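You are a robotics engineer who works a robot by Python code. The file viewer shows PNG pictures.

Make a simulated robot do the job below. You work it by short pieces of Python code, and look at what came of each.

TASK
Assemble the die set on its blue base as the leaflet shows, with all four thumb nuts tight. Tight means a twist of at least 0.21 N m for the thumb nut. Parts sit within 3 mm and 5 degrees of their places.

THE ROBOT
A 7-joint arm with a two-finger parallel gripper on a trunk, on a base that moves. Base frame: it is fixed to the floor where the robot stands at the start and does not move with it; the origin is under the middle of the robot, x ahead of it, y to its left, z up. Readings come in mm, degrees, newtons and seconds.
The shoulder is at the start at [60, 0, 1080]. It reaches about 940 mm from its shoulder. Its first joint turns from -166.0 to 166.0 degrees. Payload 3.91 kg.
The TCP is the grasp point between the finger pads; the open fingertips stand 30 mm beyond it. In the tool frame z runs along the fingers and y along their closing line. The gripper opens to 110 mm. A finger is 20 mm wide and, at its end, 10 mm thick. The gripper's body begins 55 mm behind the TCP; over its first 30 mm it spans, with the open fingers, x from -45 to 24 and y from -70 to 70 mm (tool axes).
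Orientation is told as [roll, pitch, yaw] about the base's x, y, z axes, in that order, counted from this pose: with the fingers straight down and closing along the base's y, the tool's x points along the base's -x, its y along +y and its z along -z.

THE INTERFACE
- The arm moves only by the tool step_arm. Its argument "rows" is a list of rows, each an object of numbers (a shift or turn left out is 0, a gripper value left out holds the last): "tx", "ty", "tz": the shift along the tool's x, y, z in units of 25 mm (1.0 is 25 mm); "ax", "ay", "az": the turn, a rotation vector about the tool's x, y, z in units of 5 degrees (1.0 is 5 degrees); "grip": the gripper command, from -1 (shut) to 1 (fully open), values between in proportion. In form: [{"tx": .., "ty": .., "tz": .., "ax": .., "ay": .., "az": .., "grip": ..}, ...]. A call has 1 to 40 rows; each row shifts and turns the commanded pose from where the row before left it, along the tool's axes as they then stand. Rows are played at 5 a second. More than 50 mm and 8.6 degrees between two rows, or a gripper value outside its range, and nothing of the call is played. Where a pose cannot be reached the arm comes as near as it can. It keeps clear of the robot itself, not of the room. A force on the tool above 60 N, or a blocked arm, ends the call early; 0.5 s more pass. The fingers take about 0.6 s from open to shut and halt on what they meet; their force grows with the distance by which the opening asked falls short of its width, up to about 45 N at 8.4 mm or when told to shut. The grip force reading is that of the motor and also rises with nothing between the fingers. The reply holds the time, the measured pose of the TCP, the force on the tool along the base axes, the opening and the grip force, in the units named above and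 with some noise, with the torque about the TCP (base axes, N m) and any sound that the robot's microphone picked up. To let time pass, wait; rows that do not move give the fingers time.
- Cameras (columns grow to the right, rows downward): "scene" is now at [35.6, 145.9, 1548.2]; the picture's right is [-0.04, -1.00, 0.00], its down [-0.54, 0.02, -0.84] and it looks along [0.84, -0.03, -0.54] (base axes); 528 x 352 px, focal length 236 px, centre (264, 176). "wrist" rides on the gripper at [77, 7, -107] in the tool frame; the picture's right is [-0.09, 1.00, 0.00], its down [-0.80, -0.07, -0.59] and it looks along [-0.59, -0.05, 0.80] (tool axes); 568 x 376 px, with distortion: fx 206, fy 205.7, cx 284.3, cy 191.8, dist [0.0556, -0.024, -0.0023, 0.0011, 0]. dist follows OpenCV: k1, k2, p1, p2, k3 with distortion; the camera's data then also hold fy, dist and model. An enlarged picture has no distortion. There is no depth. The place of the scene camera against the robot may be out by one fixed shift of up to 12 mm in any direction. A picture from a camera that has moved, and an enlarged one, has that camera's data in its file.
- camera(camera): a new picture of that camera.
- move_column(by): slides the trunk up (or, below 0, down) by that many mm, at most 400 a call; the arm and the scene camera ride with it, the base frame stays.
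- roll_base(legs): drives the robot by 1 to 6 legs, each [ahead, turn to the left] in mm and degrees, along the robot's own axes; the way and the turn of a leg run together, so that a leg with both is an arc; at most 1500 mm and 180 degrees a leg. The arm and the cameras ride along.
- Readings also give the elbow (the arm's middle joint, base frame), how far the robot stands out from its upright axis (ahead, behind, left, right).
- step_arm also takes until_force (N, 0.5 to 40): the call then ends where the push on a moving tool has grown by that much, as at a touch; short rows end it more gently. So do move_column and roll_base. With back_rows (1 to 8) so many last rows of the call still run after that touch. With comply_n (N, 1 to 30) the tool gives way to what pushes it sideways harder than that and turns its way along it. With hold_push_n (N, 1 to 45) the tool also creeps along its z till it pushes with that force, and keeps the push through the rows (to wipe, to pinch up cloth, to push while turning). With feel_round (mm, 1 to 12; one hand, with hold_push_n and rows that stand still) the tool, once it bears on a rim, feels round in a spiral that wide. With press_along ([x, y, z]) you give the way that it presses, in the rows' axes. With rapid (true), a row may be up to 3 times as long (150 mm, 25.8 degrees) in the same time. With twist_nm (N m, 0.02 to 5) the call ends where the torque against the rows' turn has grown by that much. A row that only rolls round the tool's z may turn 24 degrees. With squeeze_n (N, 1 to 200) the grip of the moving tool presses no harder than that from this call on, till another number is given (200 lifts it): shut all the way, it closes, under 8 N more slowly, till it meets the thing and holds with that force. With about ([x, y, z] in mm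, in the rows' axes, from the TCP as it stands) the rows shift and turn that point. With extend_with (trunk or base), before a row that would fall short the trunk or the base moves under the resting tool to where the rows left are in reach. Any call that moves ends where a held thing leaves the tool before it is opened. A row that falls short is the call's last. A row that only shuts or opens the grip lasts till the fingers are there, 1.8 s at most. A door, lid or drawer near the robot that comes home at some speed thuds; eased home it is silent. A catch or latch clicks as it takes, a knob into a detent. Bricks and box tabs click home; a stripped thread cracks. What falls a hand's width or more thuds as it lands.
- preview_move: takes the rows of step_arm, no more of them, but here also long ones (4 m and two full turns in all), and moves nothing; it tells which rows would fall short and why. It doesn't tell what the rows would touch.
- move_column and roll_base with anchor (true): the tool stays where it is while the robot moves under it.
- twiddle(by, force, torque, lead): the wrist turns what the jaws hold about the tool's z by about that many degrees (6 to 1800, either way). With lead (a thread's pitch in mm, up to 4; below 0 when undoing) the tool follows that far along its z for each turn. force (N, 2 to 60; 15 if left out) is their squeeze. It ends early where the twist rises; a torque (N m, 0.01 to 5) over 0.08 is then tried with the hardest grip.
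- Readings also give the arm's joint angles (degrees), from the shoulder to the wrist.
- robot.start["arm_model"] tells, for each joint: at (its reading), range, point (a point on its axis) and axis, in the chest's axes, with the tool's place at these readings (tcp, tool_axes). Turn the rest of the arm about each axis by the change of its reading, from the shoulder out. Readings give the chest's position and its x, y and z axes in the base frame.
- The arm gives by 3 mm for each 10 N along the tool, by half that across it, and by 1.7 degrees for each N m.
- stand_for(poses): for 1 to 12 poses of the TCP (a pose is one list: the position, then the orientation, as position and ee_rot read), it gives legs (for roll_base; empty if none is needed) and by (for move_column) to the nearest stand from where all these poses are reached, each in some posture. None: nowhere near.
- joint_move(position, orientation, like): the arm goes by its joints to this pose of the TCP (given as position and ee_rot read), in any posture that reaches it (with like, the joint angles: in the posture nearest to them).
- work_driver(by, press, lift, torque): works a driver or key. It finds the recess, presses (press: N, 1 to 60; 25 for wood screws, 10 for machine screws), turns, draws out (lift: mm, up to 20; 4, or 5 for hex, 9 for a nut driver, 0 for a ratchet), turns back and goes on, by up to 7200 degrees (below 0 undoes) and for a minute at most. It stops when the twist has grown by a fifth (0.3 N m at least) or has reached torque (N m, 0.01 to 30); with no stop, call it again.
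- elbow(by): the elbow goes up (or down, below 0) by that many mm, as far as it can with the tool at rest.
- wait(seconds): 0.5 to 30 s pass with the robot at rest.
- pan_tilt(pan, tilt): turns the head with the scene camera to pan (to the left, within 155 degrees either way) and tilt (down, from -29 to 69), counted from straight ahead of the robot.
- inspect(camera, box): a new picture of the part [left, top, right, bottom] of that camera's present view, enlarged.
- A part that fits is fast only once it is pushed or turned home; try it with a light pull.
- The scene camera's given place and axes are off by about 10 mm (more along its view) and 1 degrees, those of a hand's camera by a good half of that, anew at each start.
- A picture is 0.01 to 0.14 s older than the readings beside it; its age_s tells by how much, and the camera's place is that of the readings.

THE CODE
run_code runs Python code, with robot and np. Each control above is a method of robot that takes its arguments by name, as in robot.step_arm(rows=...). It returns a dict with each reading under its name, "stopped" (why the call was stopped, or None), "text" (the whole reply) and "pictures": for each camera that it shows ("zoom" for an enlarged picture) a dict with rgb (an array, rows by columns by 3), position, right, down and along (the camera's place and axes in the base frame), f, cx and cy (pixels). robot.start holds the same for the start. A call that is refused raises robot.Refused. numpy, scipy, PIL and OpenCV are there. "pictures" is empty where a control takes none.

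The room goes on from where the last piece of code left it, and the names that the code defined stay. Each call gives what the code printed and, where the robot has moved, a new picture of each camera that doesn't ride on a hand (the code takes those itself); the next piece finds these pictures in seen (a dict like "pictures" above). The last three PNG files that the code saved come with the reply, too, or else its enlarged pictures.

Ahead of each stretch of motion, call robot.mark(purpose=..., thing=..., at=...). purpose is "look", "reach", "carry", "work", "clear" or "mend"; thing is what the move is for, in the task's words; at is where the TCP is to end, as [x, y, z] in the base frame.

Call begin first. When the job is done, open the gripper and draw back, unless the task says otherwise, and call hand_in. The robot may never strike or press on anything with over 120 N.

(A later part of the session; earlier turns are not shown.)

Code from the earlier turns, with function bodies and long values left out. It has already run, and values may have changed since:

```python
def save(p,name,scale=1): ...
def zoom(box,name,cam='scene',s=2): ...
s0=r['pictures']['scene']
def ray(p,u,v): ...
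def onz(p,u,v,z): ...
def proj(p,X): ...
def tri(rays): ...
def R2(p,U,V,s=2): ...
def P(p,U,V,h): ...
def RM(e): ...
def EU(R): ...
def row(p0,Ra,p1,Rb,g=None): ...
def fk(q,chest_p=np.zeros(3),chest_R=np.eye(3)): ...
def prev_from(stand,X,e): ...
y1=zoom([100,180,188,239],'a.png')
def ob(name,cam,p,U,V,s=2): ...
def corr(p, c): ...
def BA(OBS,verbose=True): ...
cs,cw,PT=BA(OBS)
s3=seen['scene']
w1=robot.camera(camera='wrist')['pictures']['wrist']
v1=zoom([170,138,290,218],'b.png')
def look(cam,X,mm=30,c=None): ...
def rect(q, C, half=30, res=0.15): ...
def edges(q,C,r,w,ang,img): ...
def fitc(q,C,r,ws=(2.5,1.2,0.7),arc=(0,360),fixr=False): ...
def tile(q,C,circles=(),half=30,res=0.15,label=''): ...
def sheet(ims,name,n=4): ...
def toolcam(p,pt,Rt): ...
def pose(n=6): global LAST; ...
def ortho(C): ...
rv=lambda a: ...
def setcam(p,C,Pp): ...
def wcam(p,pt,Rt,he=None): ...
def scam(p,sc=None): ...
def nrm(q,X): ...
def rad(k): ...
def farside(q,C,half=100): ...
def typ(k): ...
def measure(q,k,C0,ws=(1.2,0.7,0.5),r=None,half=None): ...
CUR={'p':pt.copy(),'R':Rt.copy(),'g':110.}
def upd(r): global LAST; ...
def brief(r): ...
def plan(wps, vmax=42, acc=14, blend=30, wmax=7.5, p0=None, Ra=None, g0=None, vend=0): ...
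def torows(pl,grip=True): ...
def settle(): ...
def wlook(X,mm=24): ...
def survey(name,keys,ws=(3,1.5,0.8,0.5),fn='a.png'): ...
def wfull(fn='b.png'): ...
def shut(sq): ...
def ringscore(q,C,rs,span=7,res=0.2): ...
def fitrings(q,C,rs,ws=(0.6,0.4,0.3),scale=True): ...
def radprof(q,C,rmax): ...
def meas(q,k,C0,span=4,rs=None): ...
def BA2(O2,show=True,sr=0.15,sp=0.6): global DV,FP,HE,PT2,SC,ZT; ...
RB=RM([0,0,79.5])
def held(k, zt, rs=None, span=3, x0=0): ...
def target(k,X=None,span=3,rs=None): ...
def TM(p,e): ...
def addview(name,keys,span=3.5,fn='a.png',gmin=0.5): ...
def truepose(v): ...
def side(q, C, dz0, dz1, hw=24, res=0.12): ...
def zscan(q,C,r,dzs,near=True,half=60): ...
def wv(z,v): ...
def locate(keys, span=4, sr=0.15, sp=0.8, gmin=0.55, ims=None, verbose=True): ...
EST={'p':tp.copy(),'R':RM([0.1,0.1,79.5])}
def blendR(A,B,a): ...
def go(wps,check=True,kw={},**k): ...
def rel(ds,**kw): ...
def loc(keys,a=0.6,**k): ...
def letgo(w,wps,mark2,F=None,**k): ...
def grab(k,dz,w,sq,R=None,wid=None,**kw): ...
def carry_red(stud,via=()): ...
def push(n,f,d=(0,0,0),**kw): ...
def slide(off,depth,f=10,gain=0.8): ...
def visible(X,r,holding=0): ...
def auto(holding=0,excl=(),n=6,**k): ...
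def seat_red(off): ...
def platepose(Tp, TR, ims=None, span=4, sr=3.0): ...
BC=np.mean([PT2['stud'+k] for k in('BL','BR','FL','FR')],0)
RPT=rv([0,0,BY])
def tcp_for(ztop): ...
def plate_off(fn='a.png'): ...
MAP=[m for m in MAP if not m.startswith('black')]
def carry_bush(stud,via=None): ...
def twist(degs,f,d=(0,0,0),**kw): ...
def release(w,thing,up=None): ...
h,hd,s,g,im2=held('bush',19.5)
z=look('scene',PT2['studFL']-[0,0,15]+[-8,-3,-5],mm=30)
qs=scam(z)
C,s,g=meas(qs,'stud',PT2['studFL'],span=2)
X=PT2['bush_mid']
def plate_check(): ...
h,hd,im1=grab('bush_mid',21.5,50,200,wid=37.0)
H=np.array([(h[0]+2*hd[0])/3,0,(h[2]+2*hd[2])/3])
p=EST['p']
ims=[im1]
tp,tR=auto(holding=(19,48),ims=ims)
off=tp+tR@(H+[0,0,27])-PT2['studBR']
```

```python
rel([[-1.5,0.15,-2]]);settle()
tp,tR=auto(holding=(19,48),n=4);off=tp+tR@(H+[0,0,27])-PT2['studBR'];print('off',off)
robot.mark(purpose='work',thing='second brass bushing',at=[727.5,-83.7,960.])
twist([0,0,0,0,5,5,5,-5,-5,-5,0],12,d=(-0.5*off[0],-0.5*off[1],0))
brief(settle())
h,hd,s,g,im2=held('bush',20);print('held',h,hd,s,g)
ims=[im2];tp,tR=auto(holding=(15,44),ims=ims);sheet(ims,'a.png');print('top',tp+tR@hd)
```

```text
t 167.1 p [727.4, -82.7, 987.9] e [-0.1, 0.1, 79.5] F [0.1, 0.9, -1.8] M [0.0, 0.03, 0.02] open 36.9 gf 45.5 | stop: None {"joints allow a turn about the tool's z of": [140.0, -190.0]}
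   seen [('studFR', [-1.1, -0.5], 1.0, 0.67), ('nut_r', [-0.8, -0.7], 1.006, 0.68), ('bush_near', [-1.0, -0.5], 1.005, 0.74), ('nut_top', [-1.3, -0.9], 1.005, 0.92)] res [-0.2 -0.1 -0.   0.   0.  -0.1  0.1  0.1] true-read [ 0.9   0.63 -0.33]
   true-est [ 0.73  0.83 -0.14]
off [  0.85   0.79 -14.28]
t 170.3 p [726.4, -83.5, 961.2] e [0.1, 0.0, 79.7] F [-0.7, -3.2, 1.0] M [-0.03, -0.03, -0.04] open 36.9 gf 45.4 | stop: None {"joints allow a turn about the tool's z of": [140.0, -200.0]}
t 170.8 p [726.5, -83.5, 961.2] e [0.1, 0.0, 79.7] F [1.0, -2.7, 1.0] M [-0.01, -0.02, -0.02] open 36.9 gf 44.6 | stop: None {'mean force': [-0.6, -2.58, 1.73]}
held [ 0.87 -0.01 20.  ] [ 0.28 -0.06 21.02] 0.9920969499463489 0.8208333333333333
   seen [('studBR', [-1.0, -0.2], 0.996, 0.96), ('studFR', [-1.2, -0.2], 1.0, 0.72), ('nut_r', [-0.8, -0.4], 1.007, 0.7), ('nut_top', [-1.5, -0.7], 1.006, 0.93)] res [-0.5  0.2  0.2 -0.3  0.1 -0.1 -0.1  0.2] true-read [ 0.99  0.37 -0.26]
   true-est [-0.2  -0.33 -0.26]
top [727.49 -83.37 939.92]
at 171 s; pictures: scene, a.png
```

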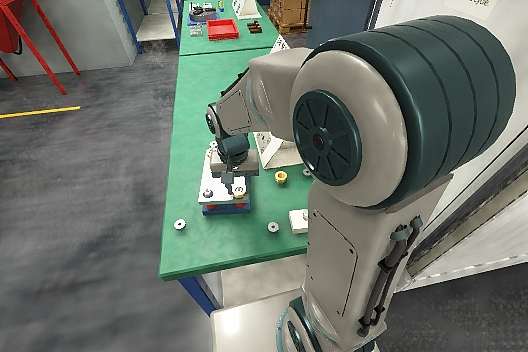

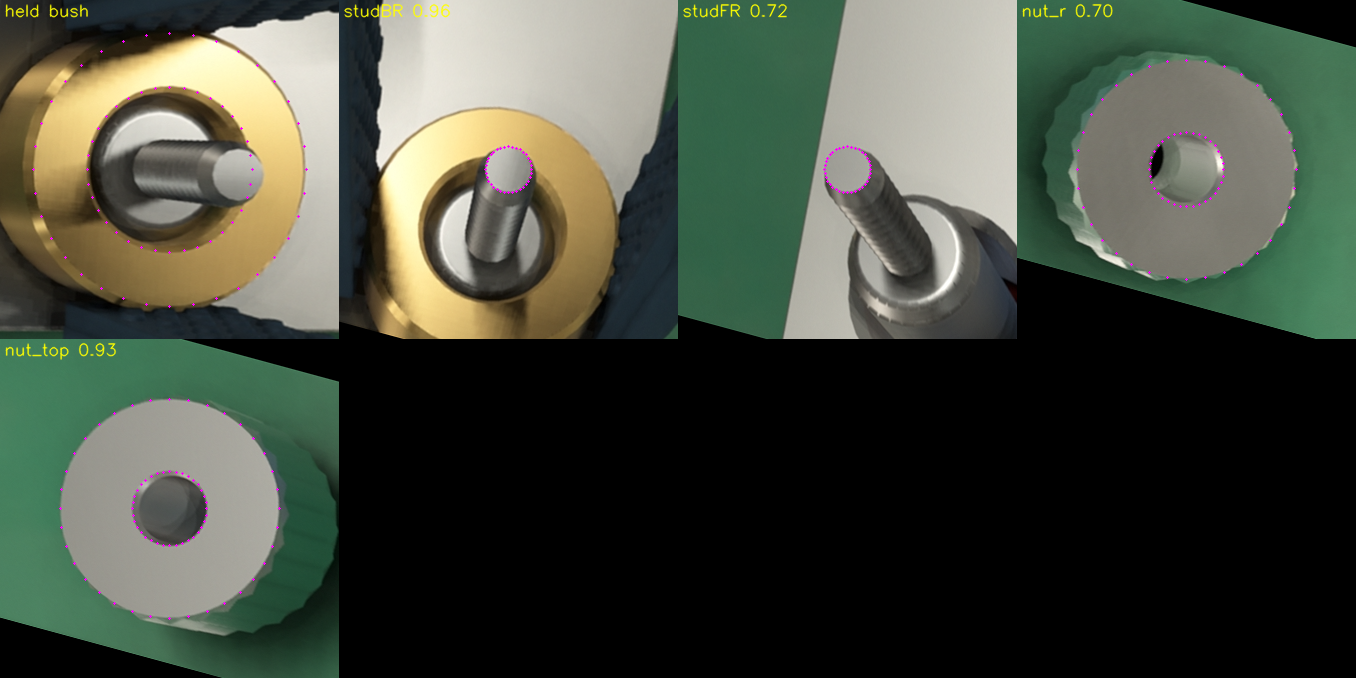

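```python
X=PT2['bush_far'];p=EST['p'];EST['R']=blendR(EST['R'],CUR['R'],0.5)
letgo(50,[([p[0],p[1],1003],RB),([830,-105,1005],RB),([X[0],X[1]-3,985],RB,56),(X+[0,0,55],RB)],('second brass bushing','third brass bushing',X+[0,0,21]),blend=25)
brief(settle())
ims=[];tp,tR=auto(ims=ims);sheet(ims,'a.png');wfull();save(plate_check(),'c.png',2)
```

```text
t 171.5 p [727.6, -82.2, 960.0] e [0.1, 0.0, 79.7] F [0.1, -0.1, -0.3] M [-0.02, -0.03, -0.03] open 49.5 gf 0.1 | stop: None {"joints allow a turn about the tool's z of": [140.0, -200.0]}
t 174.9 p [1096.1, -91.7, 942.6] e [0.2, -0.2, 79.3] F [0.7, -0.6, -0.3] M [-0.01, 0.0, -0.02] open 55.4 gf 0.0 | stop: None {"joints allow a turn about the tool's z of": [260.0, -150.0]}
   rows 14 miss [-1.51  0.81  0.86] [ 0.23  0.16 -0.2 ]
t 175.4 p [1096.1, -91.7, 942.8] e [0.2, -0.2, 79.3] F [0.1, 0.6, -0.1] M [0.03, 0.04, -0.04] open 55.4 gf 0.1 | stop: None {'mean force': [0.29, 0.34, 0.3]}
   seen [('bush_far', [-0.2, 1.1], 1.009, 0.77), ('nut_far', [-0.5, 1.2], 1.007, 0.97)] res [-0.  -0.2 -0.   0. ] true-read [ 0.2  -0.83 -0.26]
   true-est [-1.09 -0.15  0.67]
FR [-0.07  0.38] 0.85 stud [ 0.06 -0.51]
BR [-0.19  3.2 ] 0.45 stud [-0.1  -0.55]
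BL [0.11 0.2 ] 0.82 stud [-0.09 -0.6 ]
at 175 s; pictures: scene, a.png, b.png, c.png
```

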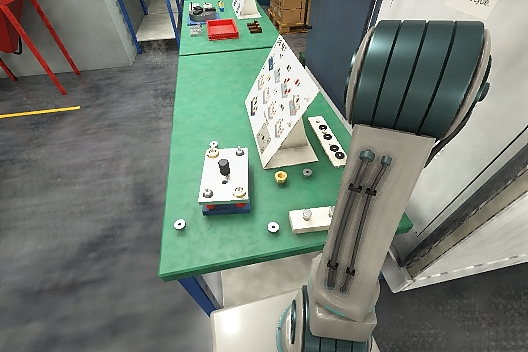

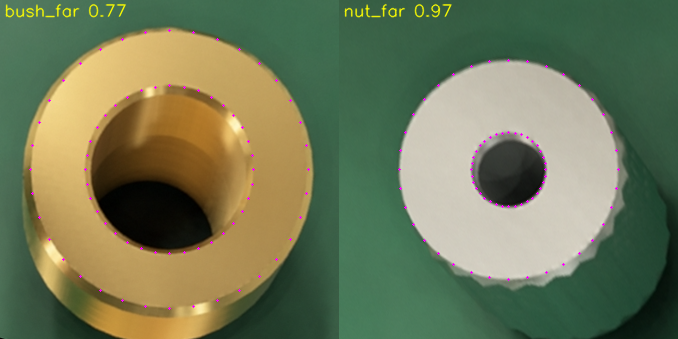

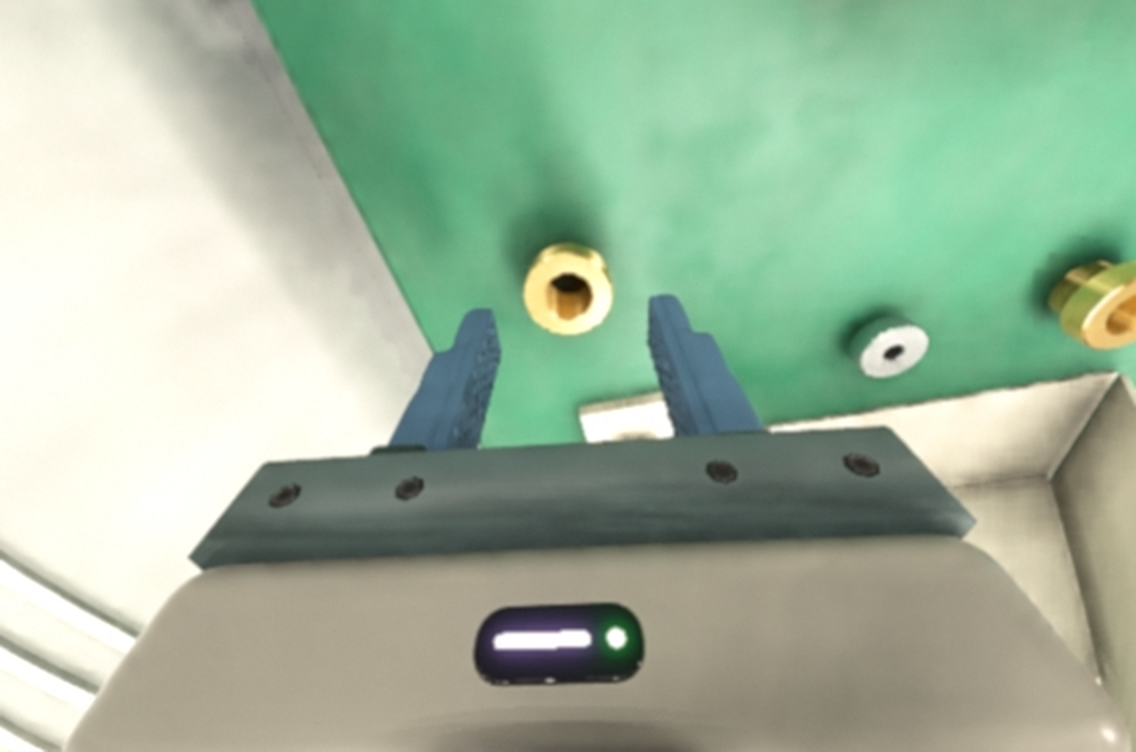

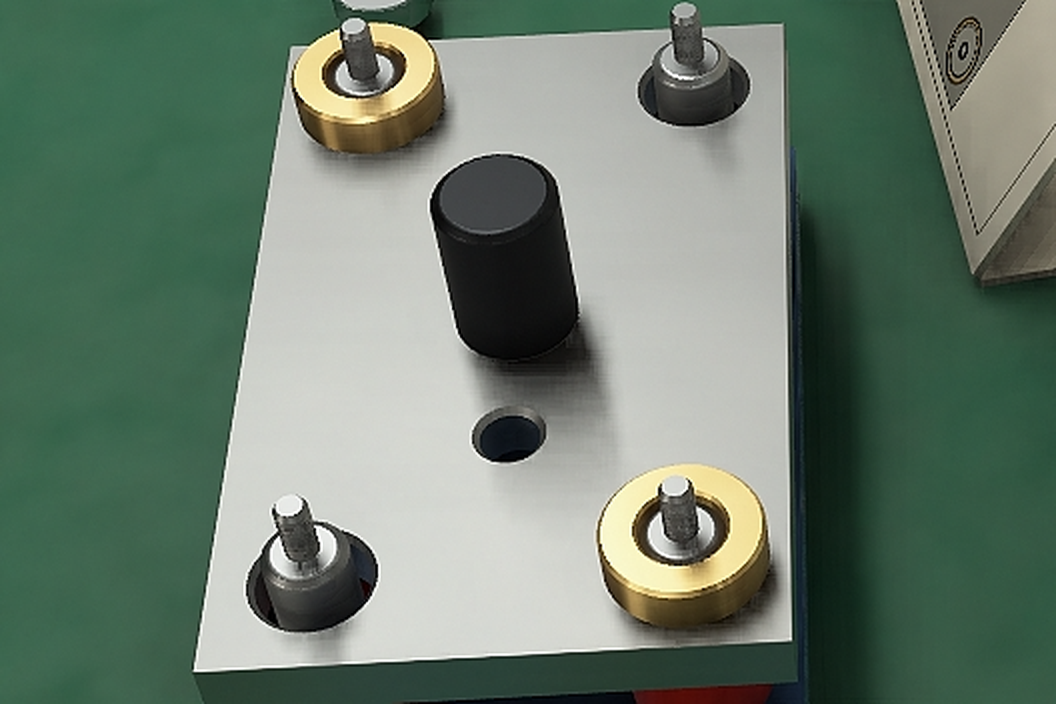

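```python
h,hd,im1=grab('bush_far',21.5,50,200,wid=37.0);MAP.remove('bush_far')
H=np.array([(h[0]+2*hd[0])/3,0,(h[2]+2*hd[2])/3]);p=EST['p']
carry_bush('studFR',via=[([p[0],p[1],985],RB),([820,-105,1026],RB)])
ims=[im1];tp,tR=auto(holding=(19,48),ims=ims);sheet(ims,'a.png')
off=tp+tR@(H+[0,0,27])-PT2['studFR'];print('off',off)
zw=zoom([285,108,373,172],'b.png')
```

```text
t 176.6 p [1099.1, -92.3, 906.5] e [0.2, -0.2, 79.2] F [0.9, -0.6, 0.0] M [0.02, 0.0, -0.02] open 50.5 gf 0.0 | stop: None {"joints allow a turn about the tool's z of": [260.0, -150.0]}
   rows 4 miss [ 1.49  0.21 -1.74] [ 0.23  0.16 -0.3 ]
t 177.6 p [1099.0, -92.2, 906.6] e [-0.1, 0.0, 79.2] F [0.3, 0.2, -0.3] M [0.0, 0.01, 0.0] open 37.0 gf 45.0 | stop: None {'mean force': [-0.01, -0.2, 0.18], "joints allow a turn about the tool's z of": [260.0, -150.0]}
   held [ 0.9  -0.09 21.5 ] [ 1.03 -0.08 21.27] 1.0018 0.65
t 181.5 p [645.7, -69.7, 990.2] e [-0.1, 0.3, 79.7] F [0.9, 0.2, -0.4] M [0.01, 0.01, 0.0] open 37.0 gf 45.4 | stop: None {"joints allow a turn about the tool's z of": [130.0, -210.0]}
   rows 17 miss [ 0.48 -2.2  -0.65] [-0.31 -0.04  0.2 ]
t 182.0 p [646.7, -69.3, 990.5] e [-0.1, 0.3, 79.7] F [0.5, -0.1, -1.5] M [-0.01, -0.02, 0.0] open 37.0 gf 44.7 | stop: None {'mean force': [-0.09, -0.35, -0.98]}
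   seen [('studBR', [-1.1, -0.8], 0.99, 0.99), ('nut_top', [-0.6, -0.7], 1.003, 1.0), ('nut_r', [-1.1, -0.6], 1.002, 0.96), ('bush_near', [-1.6, -1.1], 1.003, 0.9), ('nut_far', [-1.7, -1.2], 0.999, 0.88)] res [-0.1  0.1 -0.   0.1  0.1 -0.2 -0.4  0.3  0.4 -0. ] true-read [0.66 0.51 0.46]
   true-est [ 2.07 -0.96  0.22]
off [  2.21  -1.49 -11.73]
at 182 s; pictures: scene, a.png, b.png
```

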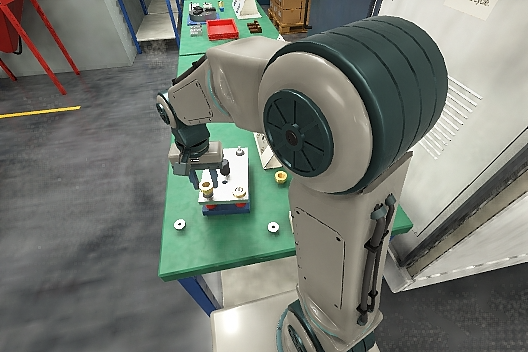

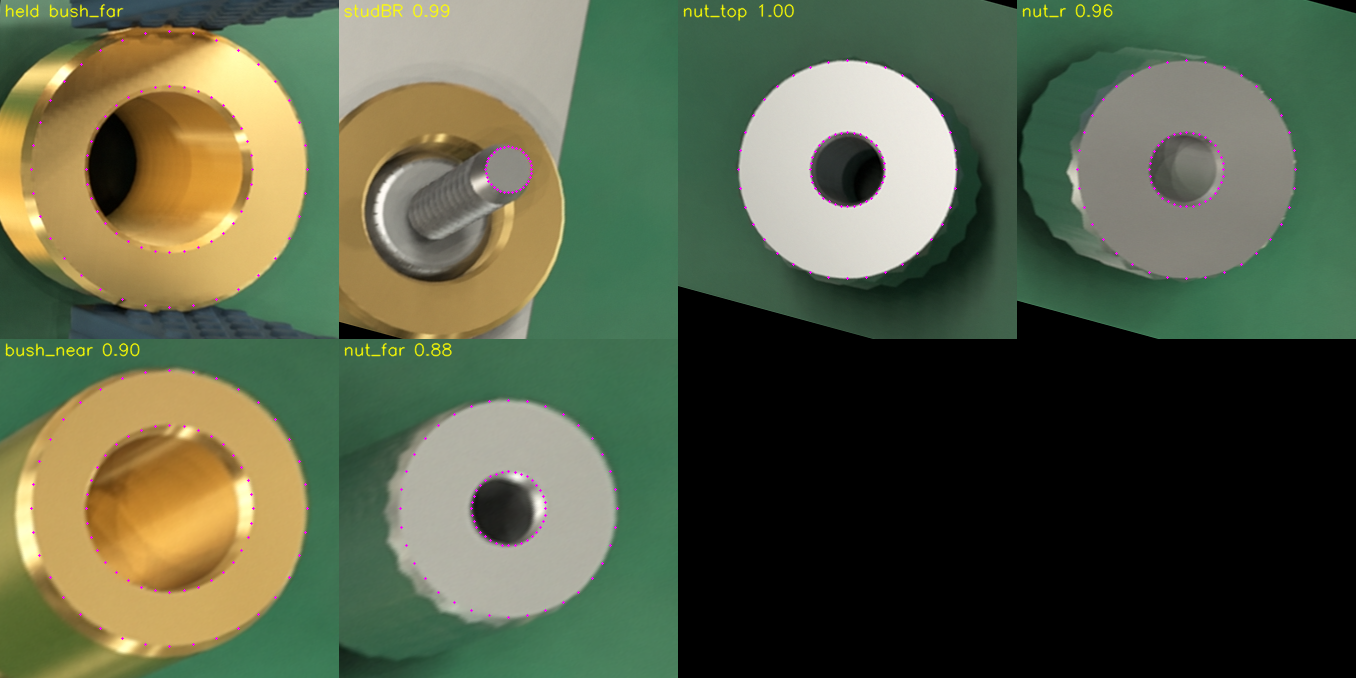

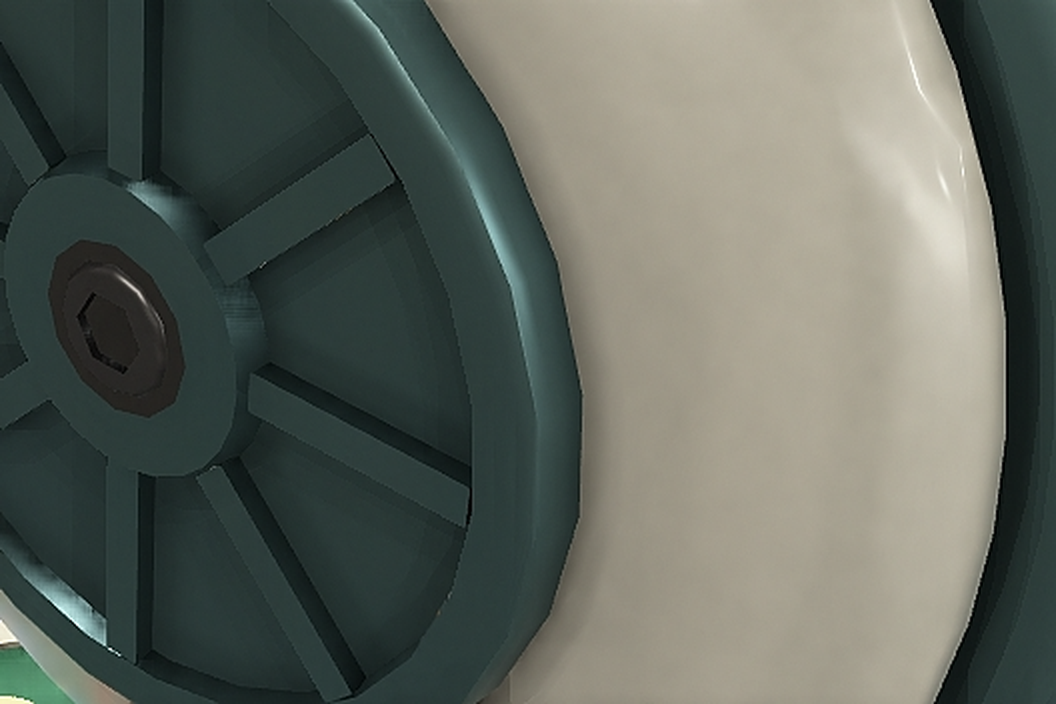

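```python
def fine(stud,L,hold,first,dz=-2,g=0.65):
    rel([[-g*first[0],-g*first[1],dz]]);settle()
    tp,tR=auto(holding=hold,n=4);off=tp+tR@(H+[0,0,L])-PT2[stud];print('off',off);return off
def seat_bush(stud,off):
    if np.linalg.norm(off[:2])>1.0: off=fine(stud,27,(19,48),off)
    robot.mark(purpose='work',thing='brass bushing',at=[float(PT2[stud][0]),float(PT2[stud][1]),960.])
    push(11,10,d=(-0.5*off[0],-0.5*off[1],0));brief(settle())
    h,hd,s,g,im2=held('bush',20.5);print('held',h,hd,s,g)
    ims=[im2];tp,tR=auto(holding=(15,44),ims=ims,n=3);sheet(ims,'a.png');print('top',tp+tR@hd);return (tp+tR@hd)[2]
zt=seat_bush('studFR',off)
```

```text
t 182.4 p [644.4, -68.4, 987.7] e [-0.1, 0.3, 79.7] F [0.2, 0.6, -1.0] M [-0.01, -0.01, -0.02] open 37.0 gf 44.9 | stop: None {"joints allow a turn about the tool's z of": [130.0, -210.0]}
   seen [('studBR', [-1.6, -1.8], 0.988, 0.94), ('nut_top', [-1.0, -1.7], 1.002, 1.0), ('nut_r', [-1.6, -1.5], 1.003, 0.96), ('bush_near', [-2.2, -2.3], 1.002, 0.89)] res [-0.2  0.4 -0.1  0.1  0.1 -0.2  0.2  0.1] true-read [0.99 1.44 0.67]
   true-est [ 0.2   0.27 -0.61]
off [  0.17   0.16 -14.43]
t 185.5 p [645.3, -67.8, 960.9] e [0.0, 0.2, 79.7] F [0.9, 0.2, 10.5] M [0.02, 0.04, 0.0] open 37.0 gf 45.7 | stop: None {'mean force': [0.3, -0.16, 2.6], "joints allow a turn about the tool's z of": [140.0, -220.0]}
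t 186.0 p [645.3, -67.8, 960.9] e [0.0, 0.2, 79.7] F [0.9, -0.7, 7.1] M [0.04, 0.05, 0.01] open 37.0 gf 44.8 | stop: None {'mean force': [0.79, -0.34, 9.71]}
held [ 1.57  0.03 20.5 ] [ 1.23  0.   21.1 ] 0.9953492463370776 0.8375
   seen [('studFR', [0.3, -0.5], 0.995, 0.88), ('studBR', [0.0, -0.6], 0.991, 0.91), ('nut_top', [0.3, -0.4], 1.003, 1.0)] res [ 0.2 -0.1 -0.1  0.2 -0.  -0. ] true-read [-0.26  0.38  0.23]
   true-est [-0.08 -0.07  0.23]
top [644.81 -68.69 940.04]
at 186 s; pictures: scene, a.png
```

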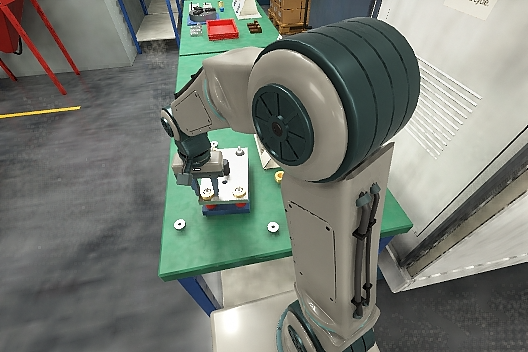

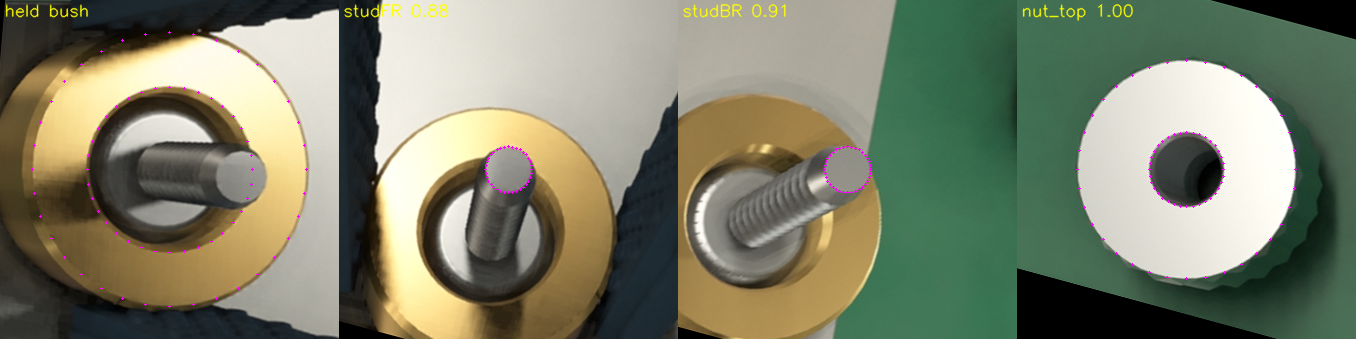

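```python
X=PT2['bush_near'];p=EST['p']
letgo(50,[([p[0],p[1],1003],RB),([840,-65,1003],RB,56),(X+[-1,-12,55],RB)],('third brass bushing','fourth brass bushing',X+[0,0,21]),blend=25)
brief(settle())
ims=[];tp,tR=auto(ims=ims);sheet(ims,'a.png');wfull();
zh=zoom([220,70,370,200],'c.png')
```

```text
t 186.7 p [645.1, -67.7, 960.8] e [-0.1, 0.3, 79.7] F [0.0, 0.7, 1.0] M [-0.01, -0.03, 0.01] open 50.0 gf 0.0 | stop: None {"joints allow a turn about the tool's z of": [140.0, -220.0]}
t 189.5 p [865.4, -33.8, 941.5] e [-0.2, 0.0, 79.3] F [0.1, -0.3, 0.1] M [0.03, 0.0, 0.02] open 56.1 gf 0.0 | stop: None {"joints allow a turn about the tool's z of": [230.0, -180.0]}
   rows 11 miss [ 0.62 -3.3  -0.24] [-0.04 -0.2  -0.2 ]
t 190.0 p [865.3, -33.9, 941.6] e [-0.2, 0.0, 79.3] F [0.3, 0.7, -0.1] M [0.0, -0.02, 0.0] open 56.1 gf 0.0 | stop: None {'mean force': [-0.03, -0.16, 0.41]}
   seen [('bush_near', [0.4, -0.9], 1.004, 0.9)] res [0.1 0.1] true-read [-0.39  0.67  0.17]
   true-est [ 0.04 -2.24  0.07]
at 190 s; pictures: scene, a.png, b.png, c.png
```

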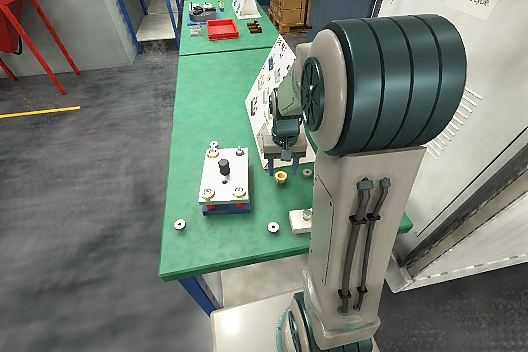

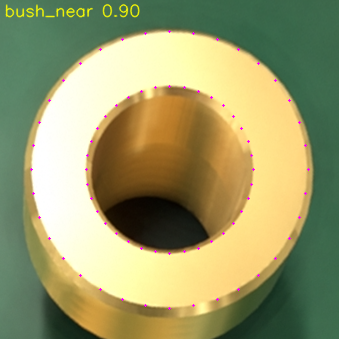

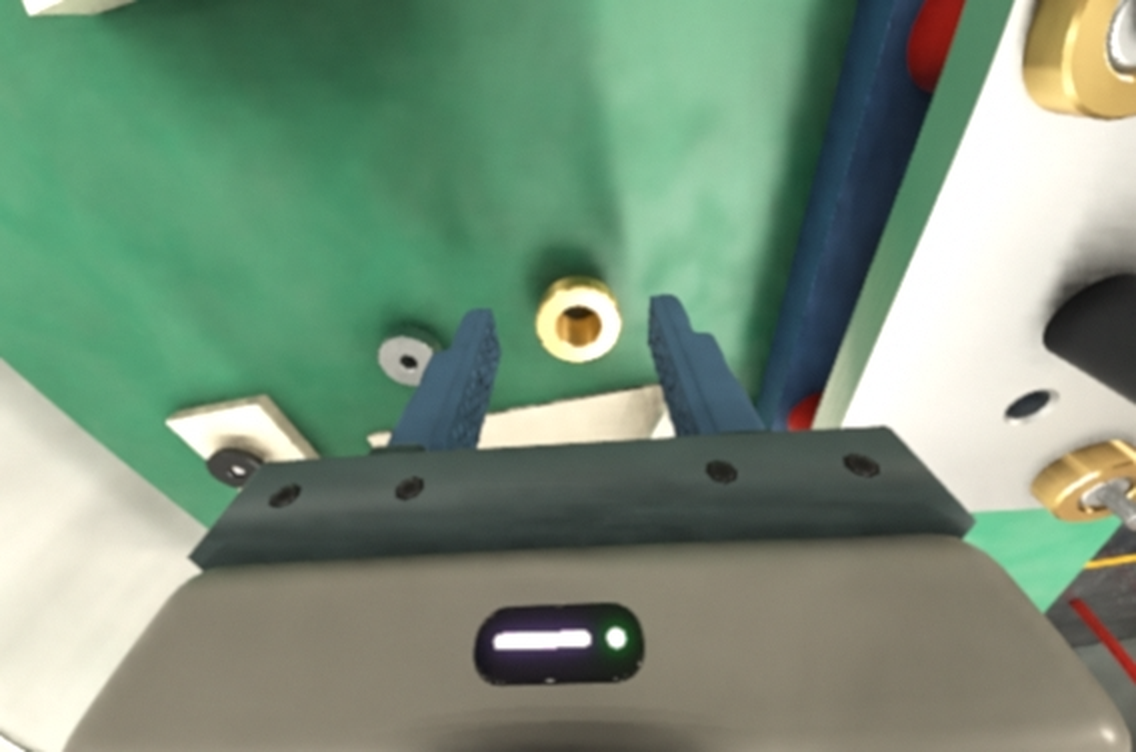

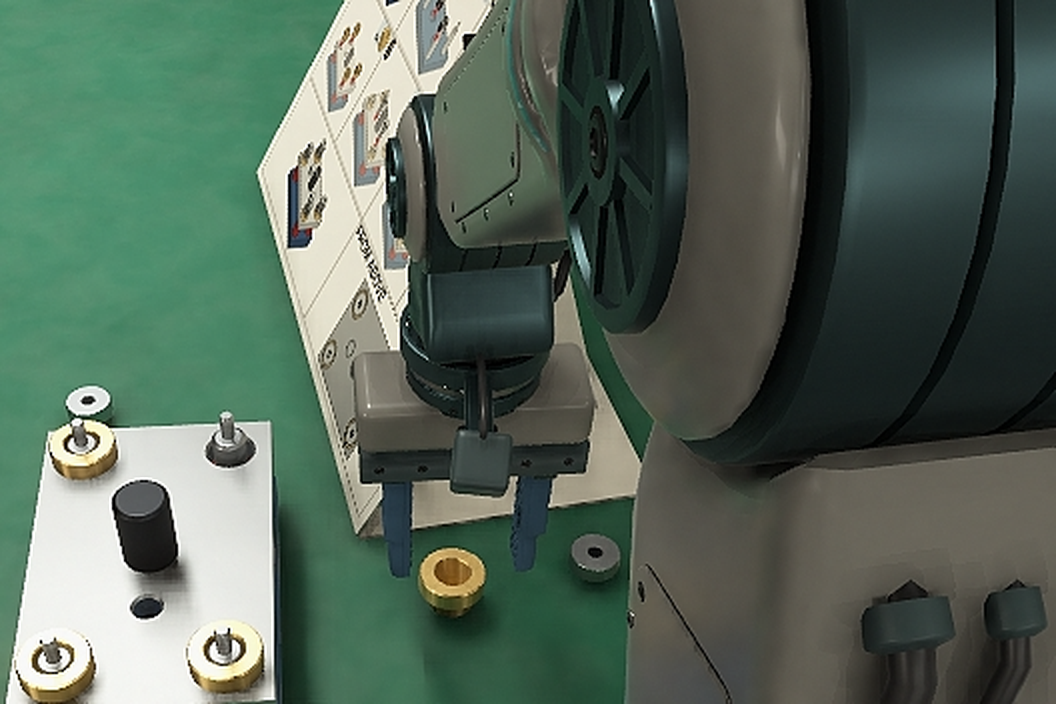

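```python
qt=toolcam(scam(zh),CUR['p'],CUR['R'])
def onx(q,U,V,x):
    o,d=ray(q,U/2,V/2);return o+d*(x-o[0])/d[0]
a=onx(qt,570,405,24);print('near top edge',a,'bottom',onx(qt,570,440,24));print('far top edge',onz(qt,570/2,344/2,a[2]),onz(qt,375/2,352/2,a[2]))
X=PT2['bush_near']
go([(X+[0,-2,38],RB,52),(X+[0,0,21.5],RB,50)],vmax=14,acc=7,blend=8,kw=dict(until_force=4))
assert not LAST['stopped']
shut(200);h,hd,s,g,im1=held('bush',21.5);print('held',h,hd,s,g);MAP.remove('bush_near')
assert abs(LAST['opening']-37)<1.5
H=np.array([(h[0]+2*hd[0])/3,0,(h[2]+2*hd[2])/3]);p=EST['p']
carry_bush('studBL',via=[([p[0]-8,p[1]-8,990],RB),([775,-8,1026],RB)])
ims=[im1];tp,tR=auto(holding=(19,48),ims=ims);sheet(ims,'a.png');wfull()
off=tp+tR@(H+[0,0,27])-PT2['studBL'];print('off',off)
```

```text
near top edge [  24.    -41.77 -101.13] bottom [ 24.   -44.13 -79.19]
far top edge [ -20.18  -48.94 -101.13] [ -20.97   45.54 -101.13]
t 192.0 p [865.4, -19.7, 908.7] e [-0.2, 0.0, 79.3] F [-1.0, 0.6, -0.5] M [0.03, 0.04, -0.01] open 50.1 gf 0.0 | stop: None {"joints allow a turn about the tool's z of": [230.0, -240.0]}
   rows 5 miss [-0.38 -1.2   0.46] [-0.04 -0.2  -0.2 ]
t 192.6 p [865.9, -19.9, 908.6] e [-0.2, 0.0, 79.3] F [-0.2, -0.2, 0.1] M [0.03, 0.03, -0.01] open 37.0 gf 45.1 | stop: None {'mean force': [-0.02, -0.12, 0.04], "joints allow a turn about the tool's z of": [230.0, -240.0]}
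held [-0.56 -0.07 21.5 ] [-0.2  -0.05 20.88] 1.0047874002340842 0.7916666666666666
t 195.0 p [755.0, 71.6, 988.0] e [-0.2, 0.0, 79.3] F [-0.4, 0.2, -1.1] M [-0.01, 0.03, -0.02] open 37.0 gf 44.9 | stop: None {"joints allow a turn about the tool's z of": [200.0, -240.0]}
   rows 10 miss [-0.82  2.39 -2.59] [-0.04 -0.2  -0.2 ]
t 195.5 p [755.2, 71.5, 988.3] e [-0.2, 0.0, 79.3] F [-0.7, 0.8, -1.3] M [0.0, -0.01, 0.03] open 37.0 gf 44.6 | stop: None {'mean force': [0.38, -0.13, -0.9]}
   seen [('studFL', [-1.0, -0.5], 0.985, 1.0), ('nut_far', [-2.3, -0.7], 1.001, 0.93)] res [-0.   0.  -0.1  0.1] true-read [1.02 0.48 0.36]
   true-est [ 0.51  2.42 -1.54]
off [  0.7    2.78 -13.78]
at 196 s; pictures: scene, a.png, b.png
```

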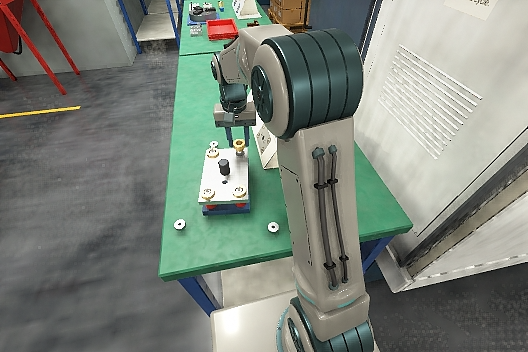

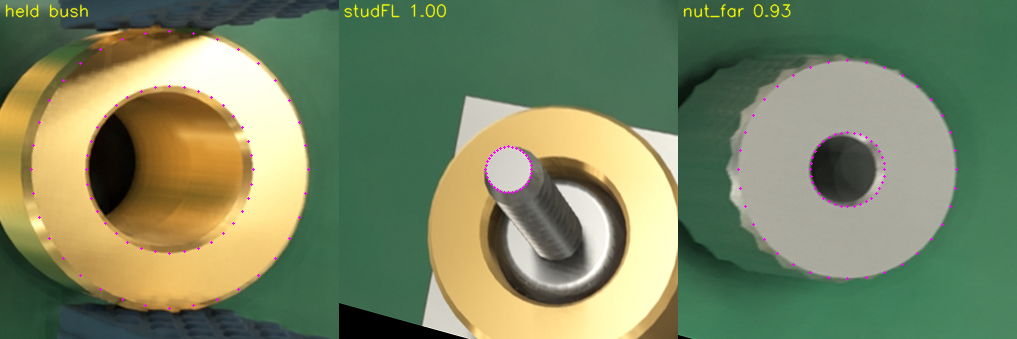

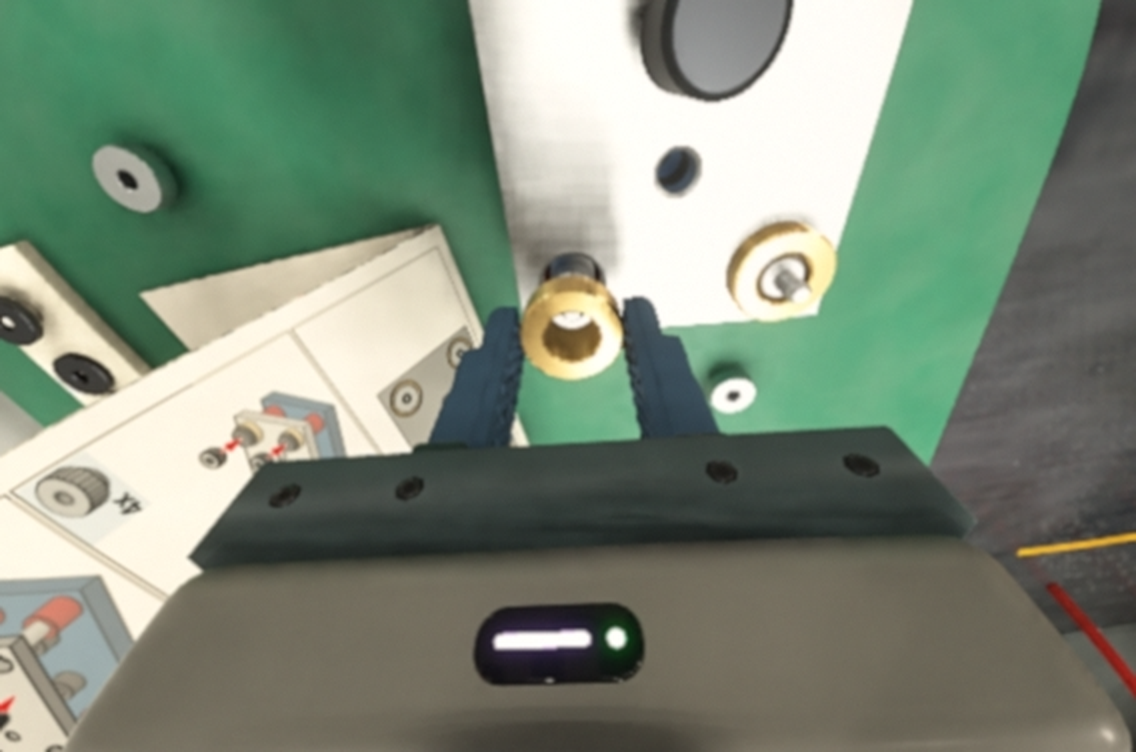

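```python
PT2['smallL']=np.array([BC[0],BC[1],927.5])+RPT@[38,0,0];PT2['smallR']=np.array([BC[0],BC[1],927.5])+RPT@[-38,0,0]
q=wlook(PT2['smallL']);C,s,g=meas(wcam(q,tp,tR),'small',PT2['smallL'],span=2);print('smallL',C-PT2['smallL'],s,g)
MAP+=['smallL','smallR']
off=fine('studBL',27,(19,48),off,dz=-1,g=0.6)
robot.mark(purpose='work',thing='brass bushing',at=[755.9,69.4,960.])
push(11,10,d=(-0.5*off[0],-0.5*off[1],0));brief(settle())
h,hd,s,g,im2=held('bush',20.5);print('held',h,hd,s,g)
ims=[im2];tp,tR=auto(holding=(15,44),ims=ims,n=4);sheet(ims,'a.png');print('top',tp+tR@hd)
```

```text
smallL [-0.19  0.29  0.  ] 1.0071781788622451 1.0
t 196.0 p [755.0, 69.9, 989.2] e [-0.2, 0.0, 79.3] F [0.2, -0.1, -1.0] M [0.0, 0.0, -0.05] open 37.0 gf 45.0 | stop: None {"joints allow a turn about the tool's z of": [200.0, -240.0]}
   seen [('smallL', [-0.1, 0.1], 1.013, 1.0), ('studFL', [-0.1, 0.3], 0.994, 1.0), ('nut_far', [0.5, -0.7], 1.007, 0.93)] res [-0.2 -0.3  0.1  0.1  0.1  0.1] true-read [-0.01  0.1  -0.42]
   true-est [-0.51  0.75  0.41]
off [ -0.6    0.89 -13.76]
t 199.1 p [755.4, 68.4, 961.9] e [-0.2, 0.0, 79.3] F [0.2, -3.8, 9.7] M [-0.06, -0.01, 0.01] open 37.0 gf 45.0 | stop: None {'mean force': [0.23, -1.38, 2.44], "joints allow a turn about the tool's z of": [200.0, -240.0]}
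t 199.6 p [755.4, 68.4, 961.9] e [-0.2, 0.0, 79.3] F [-0.7, -3.3, 9.9] M [-0.08, -0.03, -0.01] open 37.0 gf 45.3 | stop: None {'mean force': [-0.44, -2.78, 9.47]}
held [ 0.05  0.02 20.5 ] [-0.36 -0.01 21.21] 0.9945245725819111 0.8
   seen [('studBL', [-0.1, -0.3], 0.995, 0.96), ('smallL', [-0.2, -0.3], 1.015, 1.0), ('studFL', [-0.4, 0.0], 0.993, 1.0), ('nut_far', [0.6, -1.3], 1.009, 0.95)] res [-0.3  0.5  0.4 -0.3 -0.2 -0.1  0.1  0.1] true-read [ 0.14  0.57 -0.53]
   true-est [-0.05 -0.39 -0.53]
top [755.67  69.34 940.16]
at 200 s; pictures: scene, a.png
```

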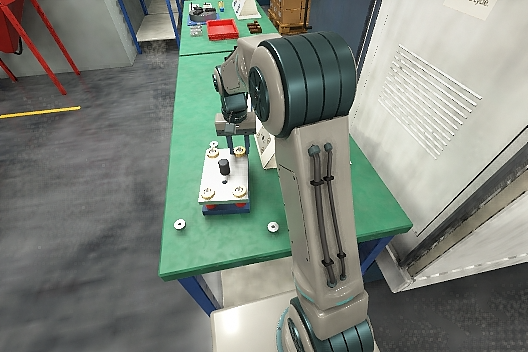

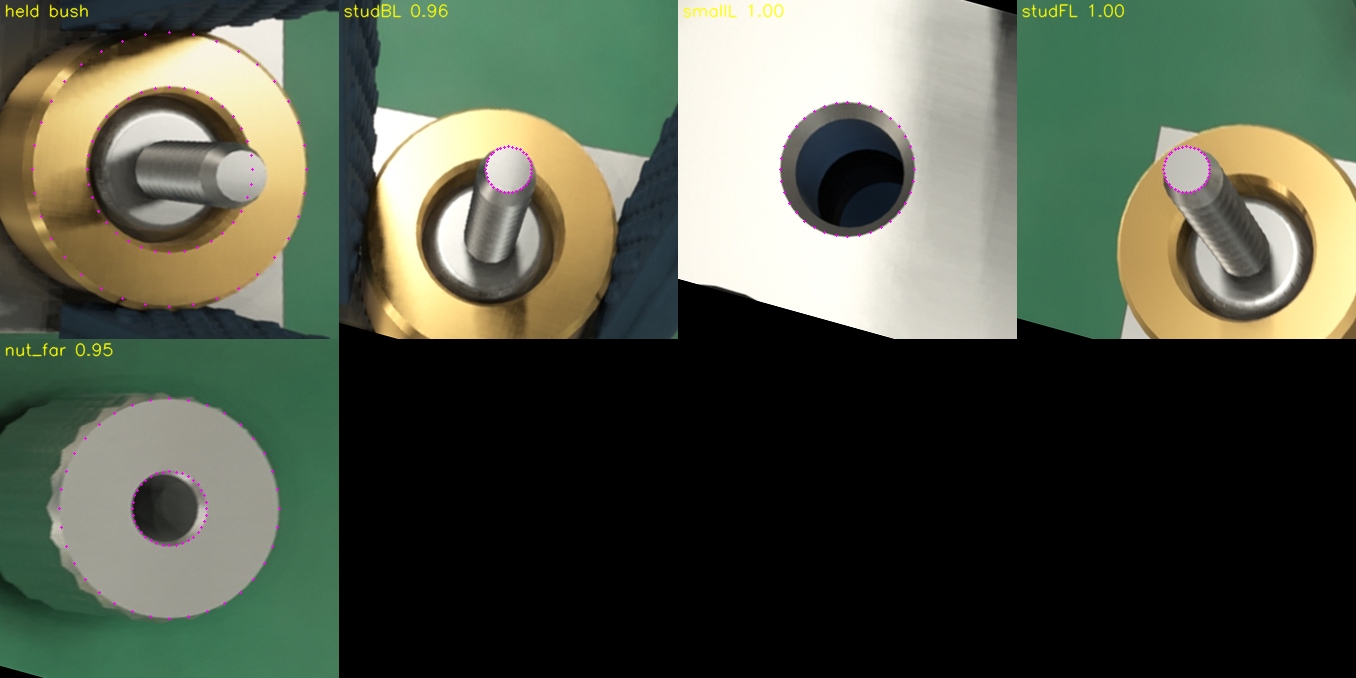

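```python
for k in('BL','BR','FL','FR'): PT2['bush'+k]=PT2['stud'+k]*[1,1,0]+[0,0,940.]
X=PT2['punch_far'];p=EST['p'];print(X,PT2['punch_near'])
letgo(50,[([p[0],p[1],1005],RB),([805,-90,1010],RB),([X[0]-10,X[1]+8,1000],RB,42),(X+[0,0,52],RB,40)],('fourth brass bushing','punch',X+[0,0,20.5]),blend=25)
brief(settle())
ims=[];tp,tR=loc(['punch_far','punch_near','nut_r'],ims=ims);sheet(ims,'a.png');wfull()
save(wlook(X-[0,0,15],40),'c.png',2)
```

```text
[ 957.08 -188.33  913.13] [ 888.   -180.03  913.13]
t 200.3 p [756.3, 69.5, 959.6] e [-0.3, 0.1, 79.3] F [0.6, 0.1, -0.2] M [0.01, -0.02, 0.0] open 49.7 gf 0.0 | stop: None {"joints allow a turn about the tool's z of": [200.0, -240.0]}
t 203.5 p [959.3, -188.8, 964.4] e [0.4, -0.1, 79.6] F [-0.7, -0.2, 1.2] M [0.01, -0.01, 0.02] open 41.0 gf 0.0 | stop: None {"joints allow a turn about the tool's z of": [190.0, -230.0]}
   rows 13 miss [ 2.22 -0.47 -0.73] [0.17 0.38 0.1 ]
t 204.0 p [959.2, -188.6, 964.6] e [0.2, -0.2, 79.7] F [0.3, 0.4, 0.5] M [0.03, 0.02, 0.01] open 41.0 gf 0.1 | stop: None {'mean force': [0.18, -0.25, -0.42]}
   seen [('punch_far', [1.1, -0.9], 0.998, 0.68), ('punch_near', [0.7, -1.6], 0.997, 0.68), ('nut_r', [1.5, -1.9], 0.997, 0.96)] res [ 0.6 -1.3 -1.7  1.6  0.4 -0. ] true-read [-0.72  1.07 -0.1 ]
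   true-est [ 1.07  0.87 -0.52]
at 204 s; pictures: scene, a.png, b.png, c.png
```

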